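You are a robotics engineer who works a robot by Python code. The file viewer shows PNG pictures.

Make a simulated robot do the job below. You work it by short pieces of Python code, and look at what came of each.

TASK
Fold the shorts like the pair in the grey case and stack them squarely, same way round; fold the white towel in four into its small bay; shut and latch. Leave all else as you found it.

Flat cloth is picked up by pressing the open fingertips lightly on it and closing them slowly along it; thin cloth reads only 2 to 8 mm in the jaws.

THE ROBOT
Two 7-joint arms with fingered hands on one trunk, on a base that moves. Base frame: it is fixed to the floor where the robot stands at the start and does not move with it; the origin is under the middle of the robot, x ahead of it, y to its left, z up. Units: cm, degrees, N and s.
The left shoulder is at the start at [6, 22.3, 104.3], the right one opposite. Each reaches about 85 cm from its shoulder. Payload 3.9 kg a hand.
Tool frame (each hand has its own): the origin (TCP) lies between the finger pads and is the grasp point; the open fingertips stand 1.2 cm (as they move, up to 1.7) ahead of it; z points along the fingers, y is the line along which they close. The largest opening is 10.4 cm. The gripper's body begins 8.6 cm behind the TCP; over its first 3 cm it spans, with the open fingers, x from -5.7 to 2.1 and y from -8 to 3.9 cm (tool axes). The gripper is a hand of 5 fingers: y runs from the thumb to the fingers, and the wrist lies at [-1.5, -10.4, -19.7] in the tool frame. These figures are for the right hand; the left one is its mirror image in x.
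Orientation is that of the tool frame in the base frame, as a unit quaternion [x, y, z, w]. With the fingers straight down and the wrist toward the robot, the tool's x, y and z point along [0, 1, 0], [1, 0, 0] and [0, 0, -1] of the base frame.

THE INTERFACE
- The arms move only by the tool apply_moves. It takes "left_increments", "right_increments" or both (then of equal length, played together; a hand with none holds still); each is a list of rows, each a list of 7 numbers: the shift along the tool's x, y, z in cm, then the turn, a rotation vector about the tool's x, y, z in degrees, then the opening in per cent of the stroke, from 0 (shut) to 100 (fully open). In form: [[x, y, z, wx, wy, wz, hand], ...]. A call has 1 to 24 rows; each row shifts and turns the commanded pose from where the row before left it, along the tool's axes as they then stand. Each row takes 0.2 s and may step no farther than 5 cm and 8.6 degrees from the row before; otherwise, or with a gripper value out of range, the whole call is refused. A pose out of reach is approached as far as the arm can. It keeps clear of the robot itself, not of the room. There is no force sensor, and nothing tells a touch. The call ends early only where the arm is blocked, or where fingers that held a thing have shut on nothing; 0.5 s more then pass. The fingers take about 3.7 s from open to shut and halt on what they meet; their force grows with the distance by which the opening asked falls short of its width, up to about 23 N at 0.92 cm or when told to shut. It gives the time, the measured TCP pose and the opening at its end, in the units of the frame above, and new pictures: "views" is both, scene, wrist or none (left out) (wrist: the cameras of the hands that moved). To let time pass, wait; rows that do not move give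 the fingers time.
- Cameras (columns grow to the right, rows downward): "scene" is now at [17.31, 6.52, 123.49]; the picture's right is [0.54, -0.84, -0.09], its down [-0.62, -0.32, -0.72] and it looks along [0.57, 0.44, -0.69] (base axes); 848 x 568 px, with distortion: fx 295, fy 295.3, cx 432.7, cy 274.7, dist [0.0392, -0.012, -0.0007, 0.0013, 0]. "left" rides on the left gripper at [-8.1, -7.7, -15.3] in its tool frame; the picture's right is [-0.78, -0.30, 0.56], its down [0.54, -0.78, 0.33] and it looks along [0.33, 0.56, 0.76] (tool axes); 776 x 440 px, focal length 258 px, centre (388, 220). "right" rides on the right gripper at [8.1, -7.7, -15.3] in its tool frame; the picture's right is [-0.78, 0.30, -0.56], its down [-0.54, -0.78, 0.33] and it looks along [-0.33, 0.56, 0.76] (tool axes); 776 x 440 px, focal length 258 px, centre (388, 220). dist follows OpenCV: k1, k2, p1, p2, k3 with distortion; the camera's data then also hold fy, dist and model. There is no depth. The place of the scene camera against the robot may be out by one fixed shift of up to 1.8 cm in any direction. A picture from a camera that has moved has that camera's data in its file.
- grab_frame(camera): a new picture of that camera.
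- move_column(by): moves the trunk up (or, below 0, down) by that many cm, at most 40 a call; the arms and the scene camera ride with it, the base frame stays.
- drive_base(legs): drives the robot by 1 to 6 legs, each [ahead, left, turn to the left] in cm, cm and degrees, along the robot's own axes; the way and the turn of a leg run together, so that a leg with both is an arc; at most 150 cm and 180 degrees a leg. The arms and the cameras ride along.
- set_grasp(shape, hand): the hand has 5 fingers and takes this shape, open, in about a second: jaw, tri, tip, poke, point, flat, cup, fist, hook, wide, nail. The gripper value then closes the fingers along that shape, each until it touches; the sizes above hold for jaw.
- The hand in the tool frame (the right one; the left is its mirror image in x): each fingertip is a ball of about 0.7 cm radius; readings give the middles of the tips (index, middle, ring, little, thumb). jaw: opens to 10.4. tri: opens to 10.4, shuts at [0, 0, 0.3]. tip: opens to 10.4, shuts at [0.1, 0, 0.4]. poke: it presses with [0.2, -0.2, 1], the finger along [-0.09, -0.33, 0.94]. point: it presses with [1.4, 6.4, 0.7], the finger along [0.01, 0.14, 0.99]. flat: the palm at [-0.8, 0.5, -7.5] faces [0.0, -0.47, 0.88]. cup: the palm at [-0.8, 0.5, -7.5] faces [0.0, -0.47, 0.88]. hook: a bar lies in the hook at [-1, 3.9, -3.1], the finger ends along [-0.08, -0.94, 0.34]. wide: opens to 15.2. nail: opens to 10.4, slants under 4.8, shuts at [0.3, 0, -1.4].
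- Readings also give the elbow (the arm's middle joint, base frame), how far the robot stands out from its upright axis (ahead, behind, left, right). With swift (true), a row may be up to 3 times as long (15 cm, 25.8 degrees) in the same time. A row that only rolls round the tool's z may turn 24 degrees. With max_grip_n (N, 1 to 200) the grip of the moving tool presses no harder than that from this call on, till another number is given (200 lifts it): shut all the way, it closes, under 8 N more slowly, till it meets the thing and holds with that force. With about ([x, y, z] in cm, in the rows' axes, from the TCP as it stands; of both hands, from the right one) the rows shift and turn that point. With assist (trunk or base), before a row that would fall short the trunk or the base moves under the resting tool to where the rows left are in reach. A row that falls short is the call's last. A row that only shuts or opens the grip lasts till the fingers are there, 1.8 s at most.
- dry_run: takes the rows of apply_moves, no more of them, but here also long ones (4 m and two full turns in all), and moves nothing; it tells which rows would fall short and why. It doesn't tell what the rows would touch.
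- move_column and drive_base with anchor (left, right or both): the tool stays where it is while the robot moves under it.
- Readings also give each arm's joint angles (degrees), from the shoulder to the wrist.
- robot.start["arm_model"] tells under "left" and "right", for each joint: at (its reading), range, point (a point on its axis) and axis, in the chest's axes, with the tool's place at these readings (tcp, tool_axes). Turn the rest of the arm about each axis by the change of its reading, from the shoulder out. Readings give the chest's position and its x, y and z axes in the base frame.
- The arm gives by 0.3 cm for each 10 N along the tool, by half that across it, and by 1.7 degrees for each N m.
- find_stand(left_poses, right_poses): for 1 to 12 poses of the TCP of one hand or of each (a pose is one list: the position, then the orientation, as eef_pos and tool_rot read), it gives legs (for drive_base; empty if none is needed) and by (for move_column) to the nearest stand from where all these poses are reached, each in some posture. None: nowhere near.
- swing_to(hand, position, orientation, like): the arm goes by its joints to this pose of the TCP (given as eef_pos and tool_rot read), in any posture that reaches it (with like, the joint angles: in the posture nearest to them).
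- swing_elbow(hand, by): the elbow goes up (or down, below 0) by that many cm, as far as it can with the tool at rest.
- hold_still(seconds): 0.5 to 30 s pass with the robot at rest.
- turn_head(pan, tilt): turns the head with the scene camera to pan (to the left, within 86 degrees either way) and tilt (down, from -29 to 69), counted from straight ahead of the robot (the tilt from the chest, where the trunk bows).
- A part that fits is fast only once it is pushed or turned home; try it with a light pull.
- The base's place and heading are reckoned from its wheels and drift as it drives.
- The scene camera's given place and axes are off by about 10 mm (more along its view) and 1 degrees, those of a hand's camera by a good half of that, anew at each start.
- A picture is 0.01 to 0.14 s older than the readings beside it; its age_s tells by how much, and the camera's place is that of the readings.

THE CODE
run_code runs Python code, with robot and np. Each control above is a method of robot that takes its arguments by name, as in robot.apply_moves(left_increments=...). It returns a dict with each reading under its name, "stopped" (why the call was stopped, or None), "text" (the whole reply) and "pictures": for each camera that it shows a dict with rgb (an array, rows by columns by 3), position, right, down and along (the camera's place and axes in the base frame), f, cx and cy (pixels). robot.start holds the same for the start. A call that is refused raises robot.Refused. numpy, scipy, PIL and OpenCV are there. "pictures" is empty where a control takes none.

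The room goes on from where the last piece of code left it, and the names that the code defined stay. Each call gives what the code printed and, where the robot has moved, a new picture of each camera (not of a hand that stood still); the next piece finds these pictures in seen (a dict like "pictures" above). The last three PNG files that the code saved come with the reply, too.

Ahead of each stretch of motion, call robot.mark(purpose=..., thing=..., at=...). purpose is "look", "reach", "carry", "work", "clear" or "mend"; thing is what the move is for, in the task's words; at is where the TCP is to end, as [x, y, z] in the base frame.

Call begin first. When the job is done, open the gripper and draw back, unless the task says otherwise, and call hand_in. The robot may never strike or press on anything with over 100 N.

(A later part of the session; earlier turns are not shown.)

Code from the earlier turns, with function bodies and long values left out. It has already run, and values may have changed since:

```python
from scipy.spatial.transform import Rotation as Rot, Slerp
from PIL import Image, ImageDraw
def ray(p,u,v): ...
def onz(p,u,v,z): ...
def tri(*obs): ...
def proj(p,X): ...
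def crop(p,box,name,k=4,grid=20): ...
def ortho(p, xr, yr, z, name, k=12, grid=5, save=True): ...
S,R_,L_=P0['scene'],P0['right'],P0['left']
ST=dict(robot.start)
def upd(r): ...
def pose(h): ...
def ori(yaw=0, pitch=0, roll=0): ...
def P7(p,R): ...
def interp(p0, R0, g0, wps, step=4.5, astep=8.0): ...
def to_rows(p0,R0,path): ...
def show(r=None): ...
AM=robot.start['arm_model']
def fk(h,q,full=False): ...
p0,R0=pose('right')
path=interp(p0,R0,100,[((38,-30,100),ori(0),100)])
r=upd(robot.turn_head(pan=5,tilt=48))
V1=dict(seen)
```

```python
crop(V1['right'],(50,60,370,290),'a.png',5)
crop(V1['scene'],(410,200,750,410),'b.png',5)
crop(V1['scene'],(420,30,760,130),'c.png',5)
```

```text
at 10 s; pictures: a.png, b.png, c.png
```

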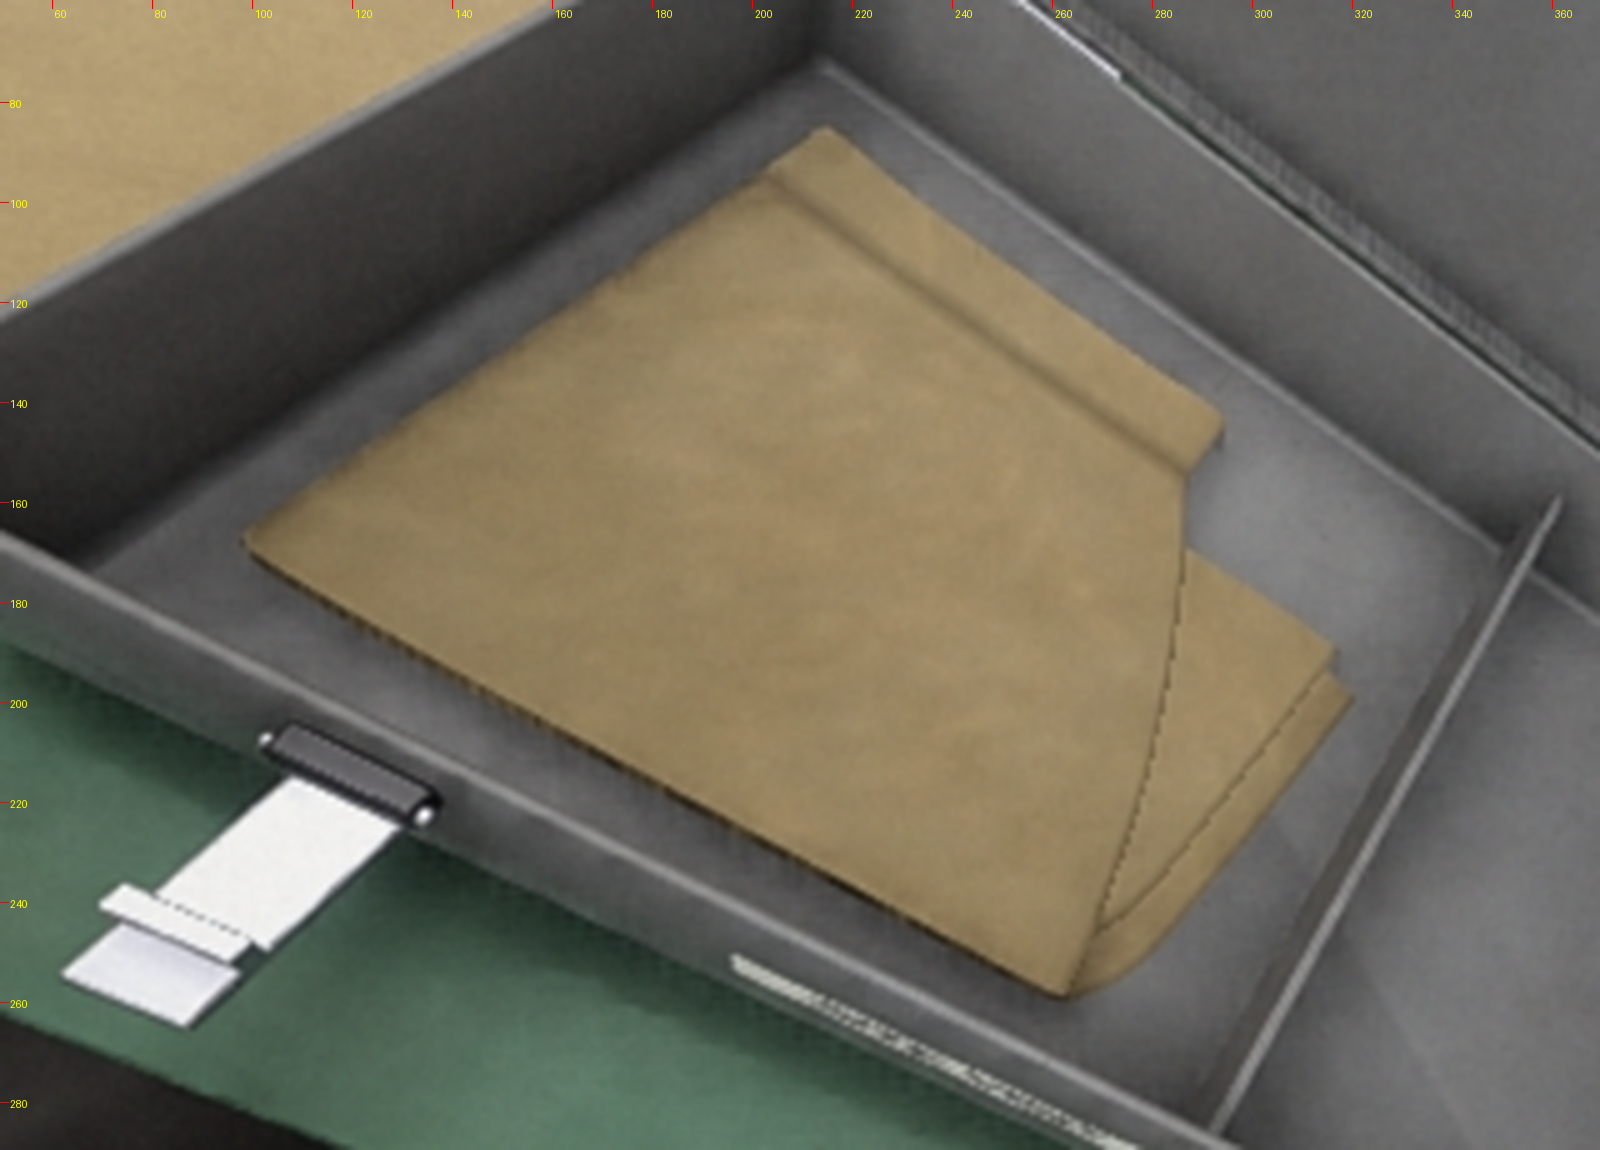

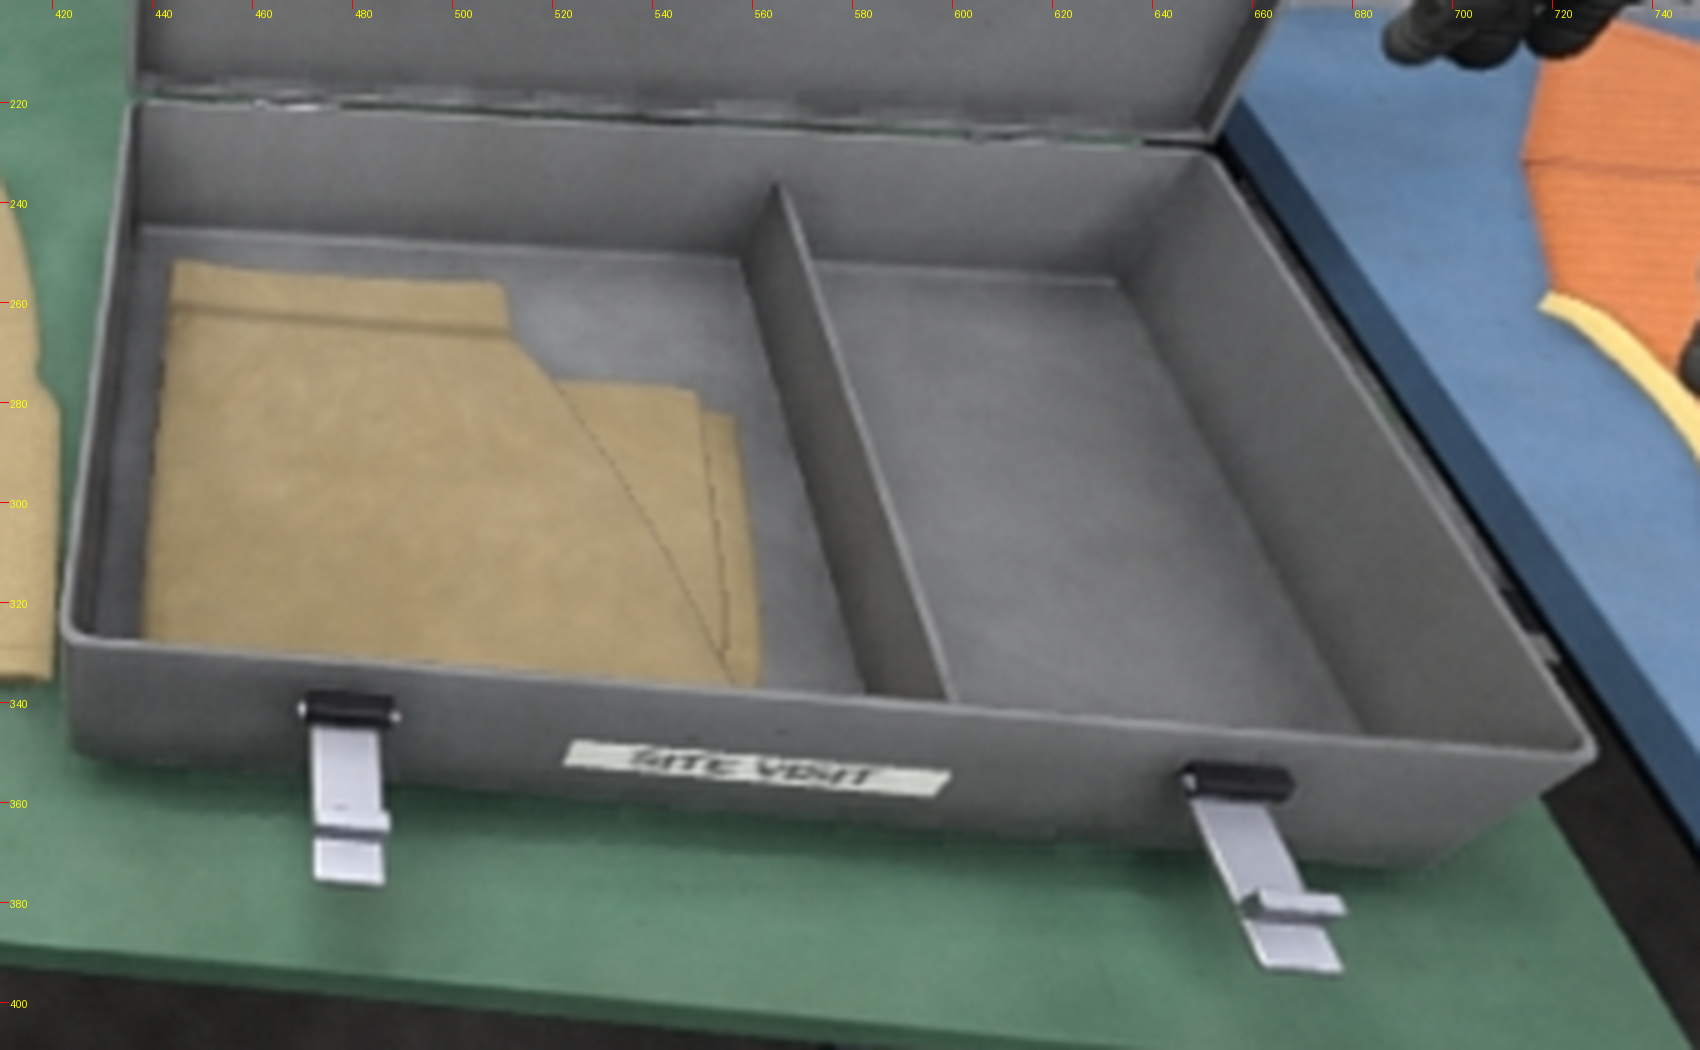

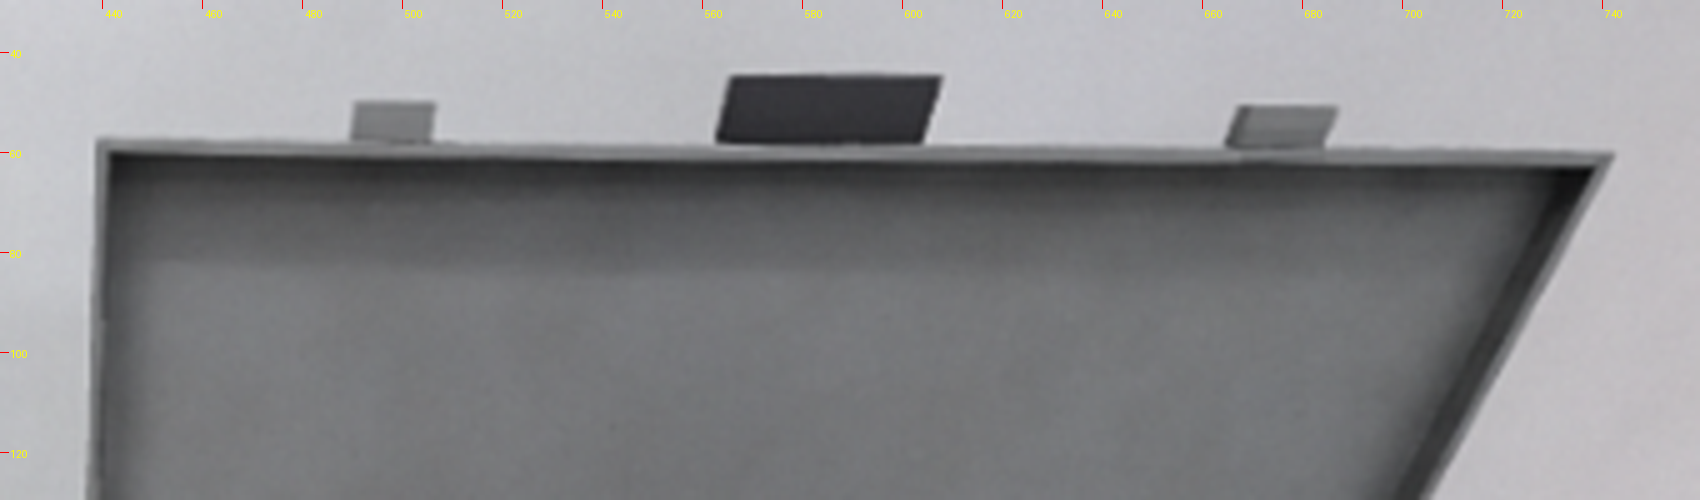

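```python
crop(V1['scene'],(40,160,440,370),'a.png',4)
crop(V1['left'],(270,50,710,440),'b.png',3)
crop(V1['right'],(180,0,600,420),'c.png',3)
```

```text
at 10 s; pictures: a.png, b.png, c.png
```

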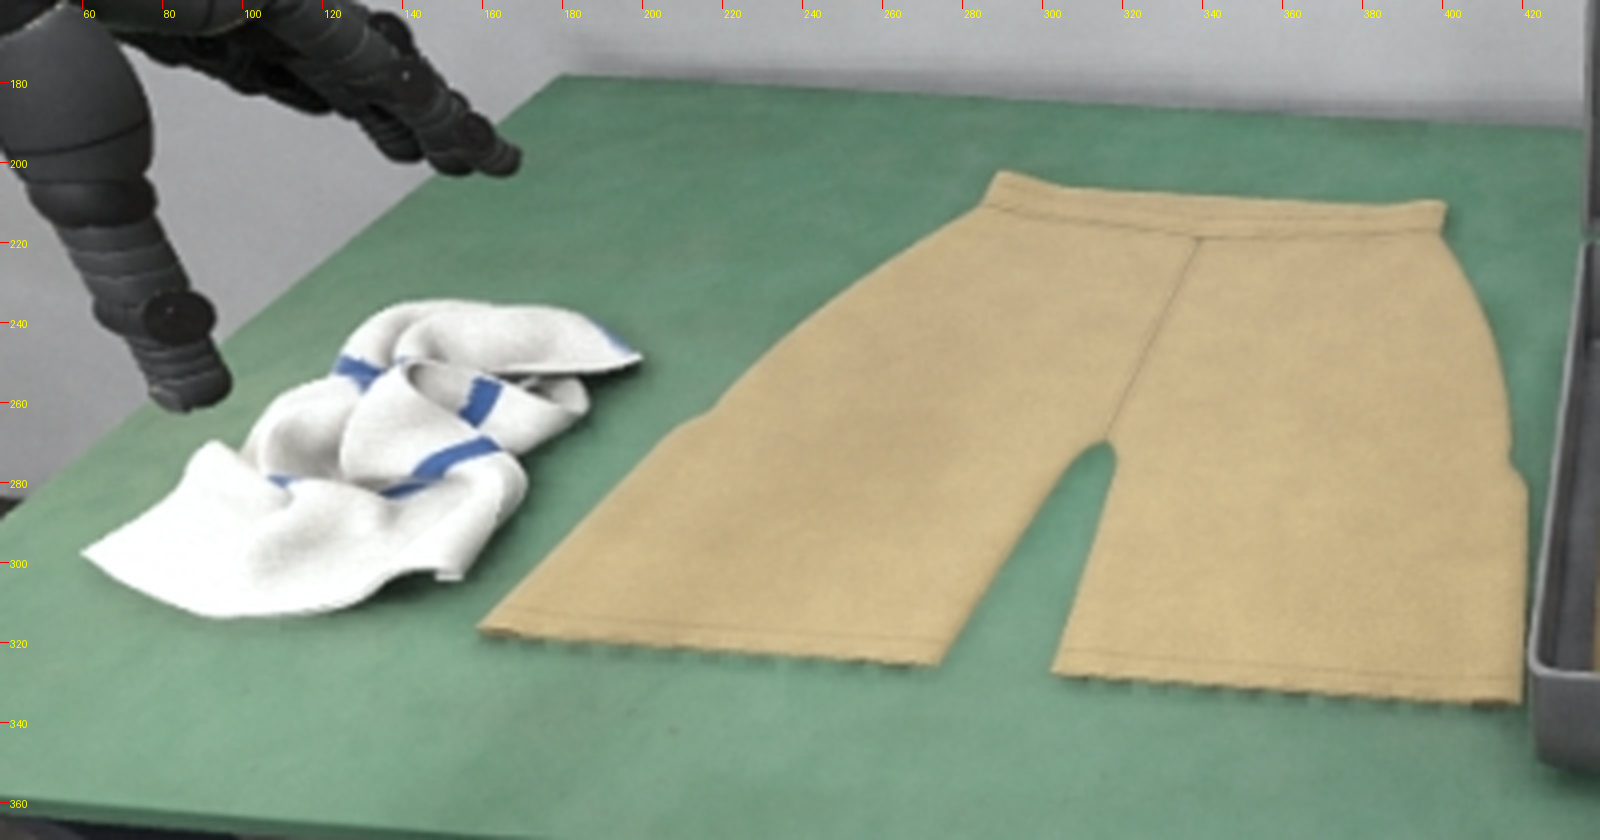

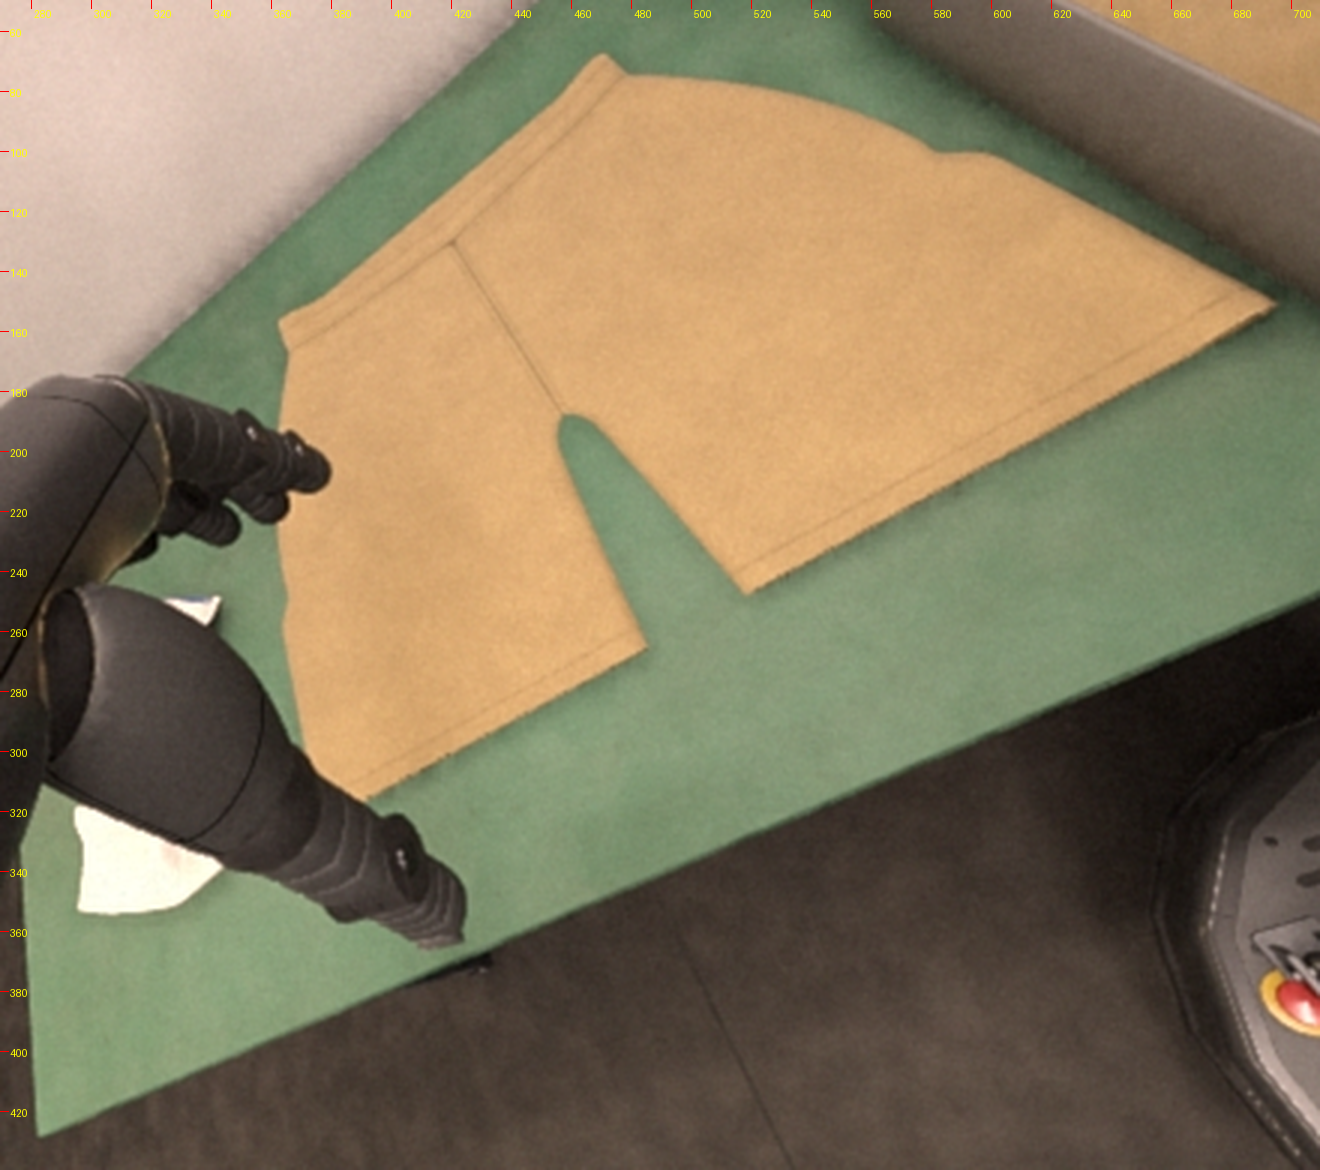

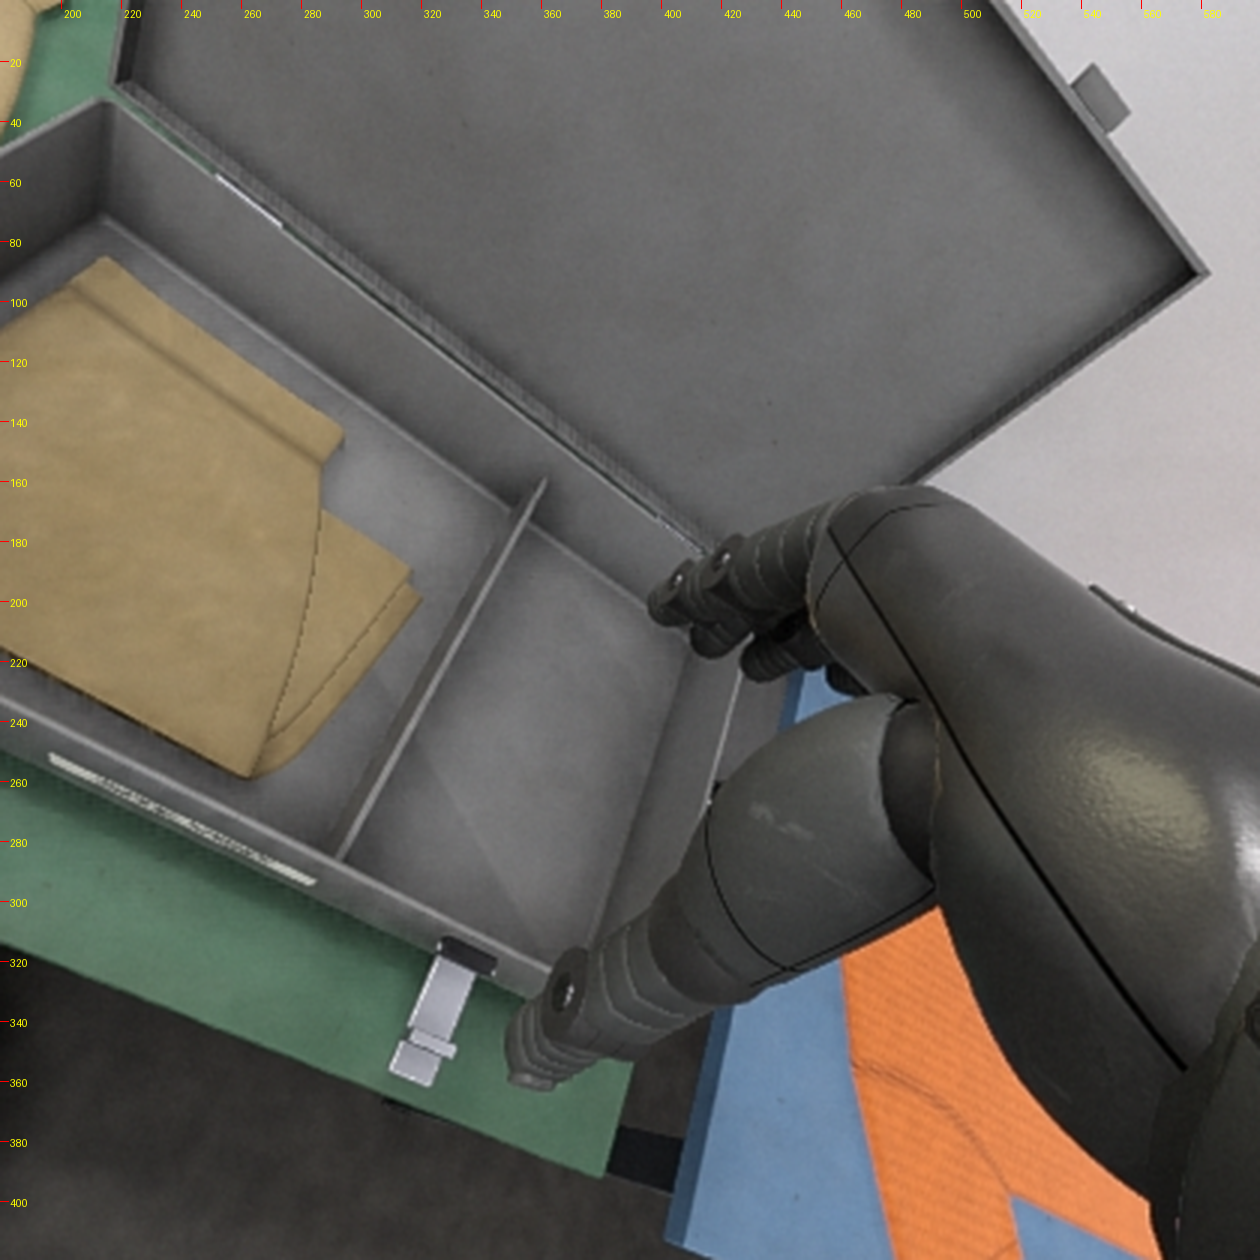

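```python
from scipy.optimize import least_squares
VIEWS={'0S':(S,'scene',0),'0R':(R_,'right',0),'0L':(L_,'left',0),'1S':(V1['scene'],'scene',1),'1R':(V1['right'],'right',1),'1L':(V1['left'],'left',1)}
OBS={
'tFR':{'0S':(546,334),'0R':(278,249.5),'0L':(678.7,52),'1S':(754,422),'1R':(380.5,391.5)},
'tFL':{'0S':(98,189),'1L':(282,428)},
'tBL':{'0S':(258,124),'1S':(180,178)},
'lrL':{'0R':(114.5,146.3),'0L':(509.7,137),'1S':(661.5,392.5),'1R':(309,356.5)},
'lrR':{'0R':(143.3,161.3),'0L':(529.5,121),'1S':(677.5,393),'1R':(322.3,361)},
'llL':{'1S':(472.3,375),'1R':(62,254),'0S':(305.8,234)},'llR':{'1S':(486,375.7),'1R':(87,264.5),'0S':(313.5,236)},
'rWL':{'1S':(444.3,251.3),'1R':(214.5,84.3)},'rWR':{'1S':(509.8,255.7),'1R':(294.5,143),'0L':(333,129.5)},
'rL1':{'1S':(548.5,277),'1R':(317,189.7),'0L':(372,115.5)},'rL2':{'1S':(556.3,282),'1R':(320.3,199),'0L':(381,113.5)},
'div':{'1S':(565,236),'1R':(361.5,159),'0L':(355.3,59),'0S':(483.5,166)},
'hl1':{'1S':(470,341),'1R':(102.5,207.3)},'hl2':{'1S':(488.3,342.5),'1R':(134.3,222.5)},
'hr1':{'1S':(647,355.3),'0R':(150.3,100),'0L':(471.7,108)},'hr2':{'0R':(186.7,120),'0L':(496.5,86)},
'sHR':{'1S':(420,335),'1L':(695,151)},'sHRi':{'1S':(302,327),'1L':(518.5,247.3)},'sHLi':{'1S':(274.5,325.3),'1L':(485.3,265)},
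'sCr':{'1S':(316,269),'1L':(458,187.3)},'sFly':{'1S':(339.3,218.7),'1L':(420.3,130)},'sWR':{'1S':(401,209.5),'1L':(470.7,67)},'sWL':{'1S':(289.3,201.7),'1L':(362,156)},
'twA':{'1S':(59.5,297.3),'1L':(295.3,353)},'twB':{'1S':(200,248.3),'1L':(343,248)},
'lidR':{'1S':(742.3,60),'1R':(582.7,90.3)},'tabL1':{'1S':(490.3,49.7),'1R':(543.7,20.3)},
'cBL':{'1S':(436,220),'1R':(213.5,32),'0L':(246.5,162)},'cBLf':{'1S':(437.5,245.5),'1R':(214,72)},
}
del OBS['tabL1']
OBS['tabR1']={'1S':(667.5,50.5),'1R':(543.7,20.3)};OBS['tabR2']={'1S':(687,50.7),'1R':(556,36.3)}
def tipsw(st,h):
    return np.array(st[h+'_eef_pos'])+Rot.from_quat(st[h+'_tool_rot']).apply(np.array(st[h+'_fingertips']))
ST1=dict(ST)
KN=[('1L',tipsw(ST1,'left')[0],(373.3,206.7)),('1R',tipsw(ST1,'right')[0],(401.7,201.5)),('1S',tipsw(ST1,'left')[0],(165,199)),('1S',tipsw(ST1,'right')[0],(691.3,207.5)),
    ('1L',tipsw(ST1,'left')[1],(358.7,217.3)),('1R',tipsw(ST1,'right')[1],(416.3,211.7))]
for v,X,uv in KN: print(v,proj(VIEWS[v][0],X),uv)
CAMS=['scene','right','left']
def corr(p,c,od=None):
    M=np.array([p['right'],p['down'],p['along']],float).T
    q=dict(p);pos=np.array(p['position'])+M@c[:3];M=M@Rot.from_rotvec(np.radians(c[3:])).as_matrix()
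    if od is not None:
        Rz=Rot.from_euler('z',od[2],degrees=True).as_matrix();pos=Rz@(pos-[50,80,0])+[50,80,0]+[od[0],od[1],0];M=Rz@M
    q['position']=pos;q['right'],q['down'],q['along']=M.T;return q
def BA(ref,verbose=True,extra=None):
    names=list(OBS);stands=sorted({v[2] for v in VIEWS.values()}-{ref})
    X0=[tri(*[(VIEWS[v][0],*uv) for v,uv in OBS[n].items()])[0] for n in names]
    x0=np.r_[np.zeros(18+3*len(stands)),np.ravel(X0)];o=18+3*len(stands)
    def cams(x): return {k:corr(p,x[6*CAMS.index(c):6*CAMS.index(c)+6],None if s==ref else x[18+3*stands.index(s):21+3*stands.index(s)]) for k,(p,c,s) in VIEWS.items()}
    def f(x):
        C=cams(x);r=[];X=x[o:].reshape(-1,3)
        for i,n in enumerate(names):
            for v,uv in OBS[n].items(): r+=list((proj(C[v],X[i])[0]-uv)/0.7)
        for v,Xk,uv in KN:
            q=corr(VIEWS[v][0],x[6*CAMS.index(VIEWS[v][1]):][:6]);r+=list((proj(q,Xk)[0]-uv)/1.5)
        r+=list(x[:6]/[1,1,1.3,.7,.7,.7])+list(x[6:12]/[.4,.4,.5,.4,.4,.4])+list(x[12:18]/[.4,.4,.5,.4,.4,.4])+list(x[18:o]/1.0)
        zt=[X[names.index(n),2] for n in('tFR','tFL','tBL')];r+=list((np.array(zt)-np.mean(zt))/.1)
        if extra: r+=extra(dict(zip(names,X)))
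        return np.array(r)
    s=least_squares(f,x0,loss='soft_l1');x=s.x;X=dict(zip(names,x[o:].reshape(-1,3)));C=cams(x)
    if verbose:
        print(x[:18].reshape(3,6),x[18:o])
        for n in names: print(n,X[n],{v:round(float(np.linalg.norm(proj(C[v],X[n])[0]-uv)),1) for v,uv in OBS[n].items()})
    return {c:x[6*i:6*i+6] for i,c in enumerate(CAMS)},X
CAL,PT=BA(1)
```

```text
1L [[374.14 204.52]] (373.3, 206.7)
1R [[401.69 204.7 ]] (401.7, 201.5)
1S [[150.44 207.94]] (165, 199)
1S [[690.43 216.31]] (691.3, 207.5)
1L [[360.92 215.48]] (358.7, 217.3)
1R [[416.36 214.83]] (416.3, 211.7)
[[-0.64  1.62 -0.78  0.4  -0.16 -0.1 ]
 [ 0.09  0.32 -0.18  0.14 -0.19 -0.14]
 [ 0.38 -0.12 -0.58 -0.07 -0.47  0.34]] [-0.72 -0.8   0.14]
tFR [48.35  8.75 78.96] {'0S': 0.7, '0R': 0.4, '0L': 0.9, '1S': 2.2, '1R': 0.5}
tFL [ 32.14 175.57  78.93] {'0S': 0.3, '1L': 0.1}
tBL [106.84 183.38  78.94] {'0S': 0.2, '1S': 0.2}
lrL [47.22 28.82 85.92] {'0R': 0.8, '0L': 0.1, '1S': 0.5, '1R': 0.6}
lrR [47.49 26.19 85.88] {'0R': 0.4, '0L': 0.1, '1S': 0.7, '1R': 0.6}
llL [43.97 63.05 85.74] {'1S': 0.3, '1R': 0.2, '0S': 0.6}
llR [44.22 60.41 85.87] {'1S': 0.3, '1R': 0.2, '0S': 1.1}
rWL [82.4  74.31 80.89] {'1S': 0.2, '1R': 0.1}
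rWR [83.98 55.24 80.68] {'1S': 0.7, '1R': 0.2, '0L': 0.2}
rL1 [77.78 44.67 80.32] {'1S': 0.6, '1R': 0.5, '0L': 0.2}
rL2 [76.42 42.72 80.11] {'1S': 0.8, '1R': 0.3, '0L': 0.2}
div [89.42 40.89 86.06] {'1S': 0.4, '1R': 0.8, '0L': 0.5, '0S': 0.8}
hl1 [50.44 64.2  87.19] {'1S': 0.1, '1R': 0.1}
hl2 [50.83 60.48 87.09] {'1S': 0.1, '1R': 0.1}
hr1 [53.72 30.03 87.11] {'1S': 0.2, '0R': 0.1, '0L': 0.1}
hr2 [54.08 26.25 87.13] {'0R': 0.0, '0L': 0.0}
sHR [53.79 75.65 80.33] {'1S': 0.2, '1L': 0.1}
sHRi [ 50.85 103.76  80.51] {'1S': 0.1, '1L': 0.1}
sHLi [ 50.33 110.66  80.14] {'1S': 0.2, '1L': 0.1}
sCr [ 69.11 108.83  80.52] {'1S': 0.2, '1L': 0.2}
sFly [ 91.95 111.24  80.59] {'1S': 0.1, '1L': 0.1}
sWR [100.33  92.23  80.81] {'1S': 0.3, '1L': 0.2}
sWL [ 96.21 130.77  81.94] {'1S': 0.1, '1L': 0.1}
twA [ 47.87 166.21  81.5 ] {'1S': 0.3, '1L': 0.5}
twB [ 69.19 143.41  82.53] {'1S': 0.0, '1L': 0.0}
lidR [ 95.56  21.98 125.92] {'1S': 0.2, '1R': 0.2}
cBL [85.53 77.43 89.49] {'1S': 0.5, '1R': 0.4, '0L': 0.4}
cBLf [85.44 76.9  80.14] {'1S': 0.0, '1R': 0.0}
tabR1 [ 97.24  34.6  126.71] {'1S': 0.2, '1R': 0.2}
tabR2 [ 96.12  31.72 126.95] {'1S': 0.1, '1R': 0.1}
at 10 s; pictures: none, as the robot has not moved
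```

```python
TH=5.5;RT=Rot.from_euler('z',TH,degrees=True);T0=RT.apply([49,0,0])
def W(u,v=None,z=None):
    p=np.array([u,v,z],float) if v is not None else np.array(u,float)
    return RT.apply(p)+T0
def Tb(p): return RT.inv().apply(np.array(p,float)-T0)
def C(p,cam):
    return corr(p,CAL[cam])
def CT(p,cam):
    q=C(p,cam);q['position']=Tb(q['position'])
    for k in('right','down','along'): q[k]=RT.inv().apply(q[k])
    return q
for v,Xk,uv in KN: print(v,proj(C(VIEWS[v][0],VIEWS[v][1]),Xk),uv)
for n in PT: print(n,Tb(PT[n]))
ortho(CT(V1['scene'],'scene'),(-5,70),(0,175),80.2,'a.png',k=9,grid=5)
ortho(CT(V1['right'],'right'),(-2,50),(5,80),80.6,'b.png',k=16,grid=5)
cs=CT(V1['scene'],'scene')
for n,uv in dict(FL=(421.5,326),FR=(729,350),BR=(652,229),BL=(435.5,219.5)).items(): print(n,onz(cs,*uv,89.5))
print('base front',onz(cs,430,472,25),onz(cs,430,472,35),Tb([11,64.15,0]))
print(tri((cs,379,524),(CT(V1['left'],'left'),710,362)),tri((cs,371,538),(CT(V1['left'],'left'),703,383)))
```

```text
1L [[372.21 206.07]] (373.3, 206.7)
1R [[401.41 201.7 ]] (401.7, 201.5)
1S [[162.28 199.84]] (165, 199)
1S [[691.55 207.63]] (691.3, 207.5)
1L [[359.53 216.78]] (358.7, 217.3)
1R [[415.97 211.87]] (416.3, 211.7)
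tFR [-0.03  4.07 78.96]
tFL [ -0.18 171.68  78.93]
tBL [ 74.92 172.3   78.94]
lrL [ 0.77 24.16 85.92]
lrR [ 0.79 21.52 85.88]
llL [ 0.82 58.55 85.74]
llR [ 0.8  55.89 85.87]
rWL [40.15 66.07 80.89]
rWR [39.89 46.94 80.68]
rL1 [32.7  37.01 80.32]
rL2 [31.16 35.2  80.11]
div [43.93 32.13 86.06]
hl1 [ 7.36 59.07 87.19]
hl2 [ 7.39 55.33 87.09]
hr1 [ 7.35 24.74 87.11]
hr2 [ 7.35 20.94 87.13]
sHR [11.79 70.15 80.33]
sHRi [11.56 98.41 80.51]
sHLi [ 11.71 105.32  80.14]
sCr [ 30.22 101.71  80.52]
sFly [ 53.19 101.92  80.59]
sWR [59.7  82.19 80.81]
sWL [ 59.3  120.94  81.94]
twA [ 14.58 160.86  81.5 ]
twB [ 33.62 136.12  82.53]
lidR [ 48.23  12.72 125.92]
cBL [43.56 68.87 89.49]
cBLf [43.42 68.35 80.14]
tabR1 [ 51.11  25.12 126.71]
tabR2 [ 49.71  22.36 126.95]
FL [ 8.59 69.15 89.5 ]
FR [ 8.53 11.06 89.5 ]
BR [44.24 10.81 89.5 ]
BL [43.98 69.08 89.5 ]
base front [-6.22 66.59 25.  ] [-7.73 66.37 35.  ] [-31.9  62.8   0. ]
(array([-19.59,  78.99,  32.99]), array([1.01, 1.01])) (array([-23.19,  81.79,  27.15]), array([0.3, 0.3]))
at 10 s; pictures: a.png, b.png
```

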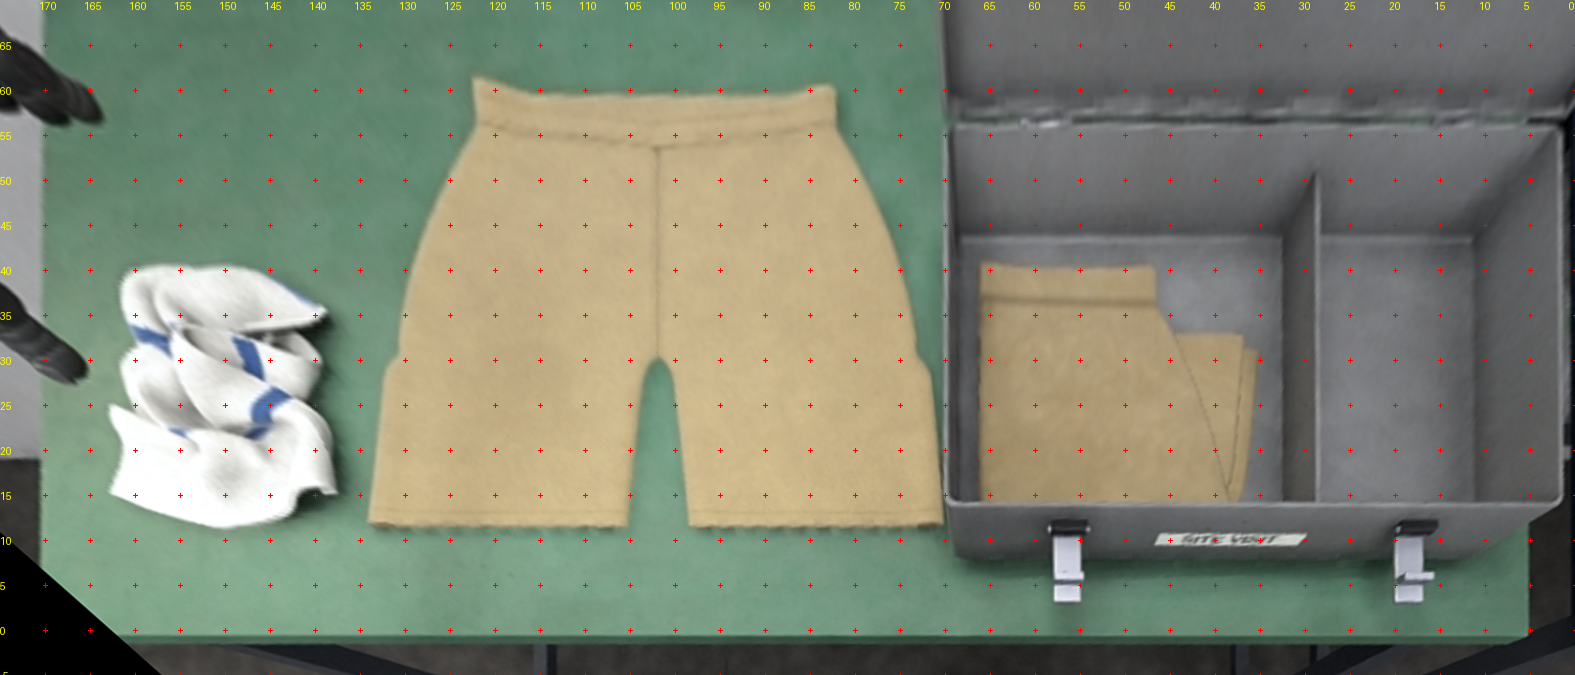

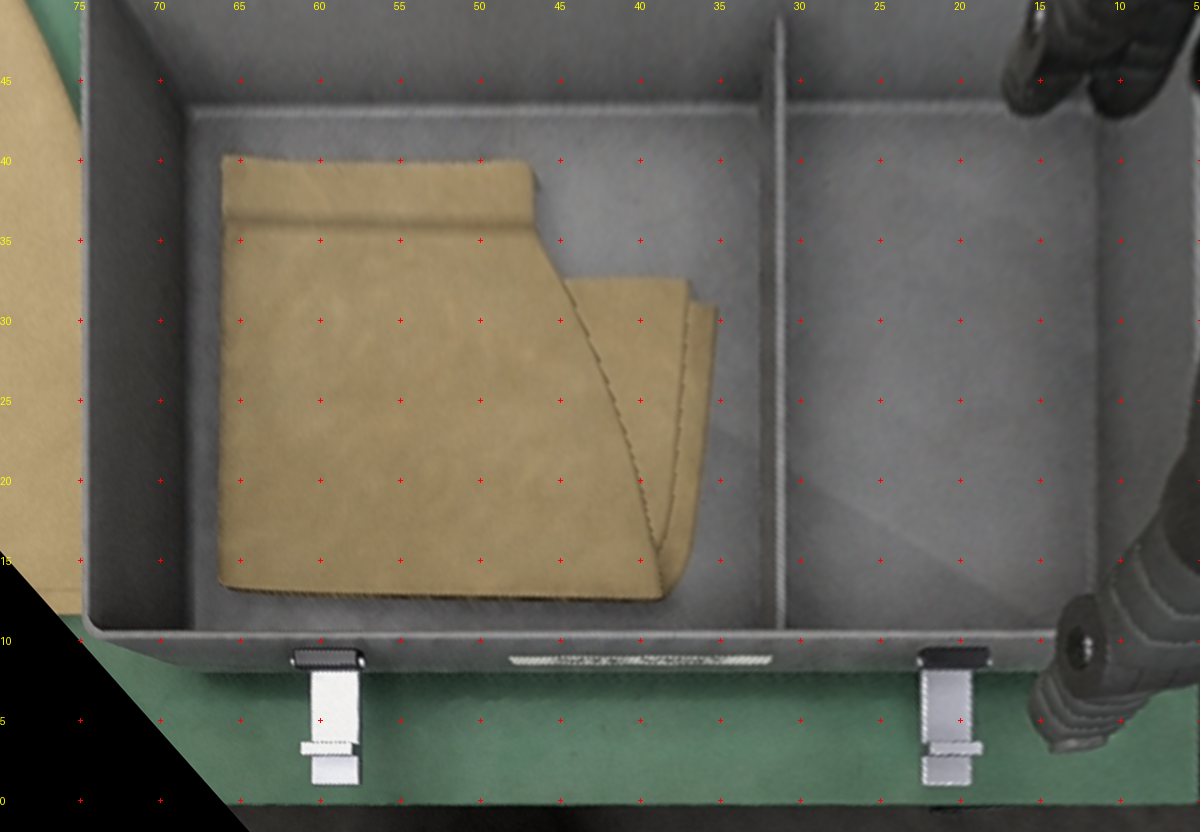

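```python
def draw(p,pts,name,labels=None,k=1):
    im=Image.fromarray(p['rgb']);im=im.resize((im.width*k,im.height*k),Image.LANCZOS);d=ImageDraw.Draw(im)
    for i,(u,v) in enumerate(proj(p,np.array(pts,float))):
        u,v=(u+.5)*k,(v+.5)*k;d.ellipse([u-2,v-2,u+2,v+2],fill=(255,0,0))
        if labels: d.text((u+3,v-5),str(labels[i]),fill=(255,255,0))
    im.save(name)
pts=[(x,y,77) for x in(5,10,15,20,25) for y in(-10,0,10,20)]
draw(C(L_,'left'),pts,'a.png',[p[:2] for p in pts],2);draw(C(S,'scene'),pts,'b.png',[p[:2] for p in pts],2);draw(C(R_,'right'),pts,'c.png',[p[:2] for p in pts],2)
```

```text
at 10 s; pictures: a.png, b.png, c.png
```

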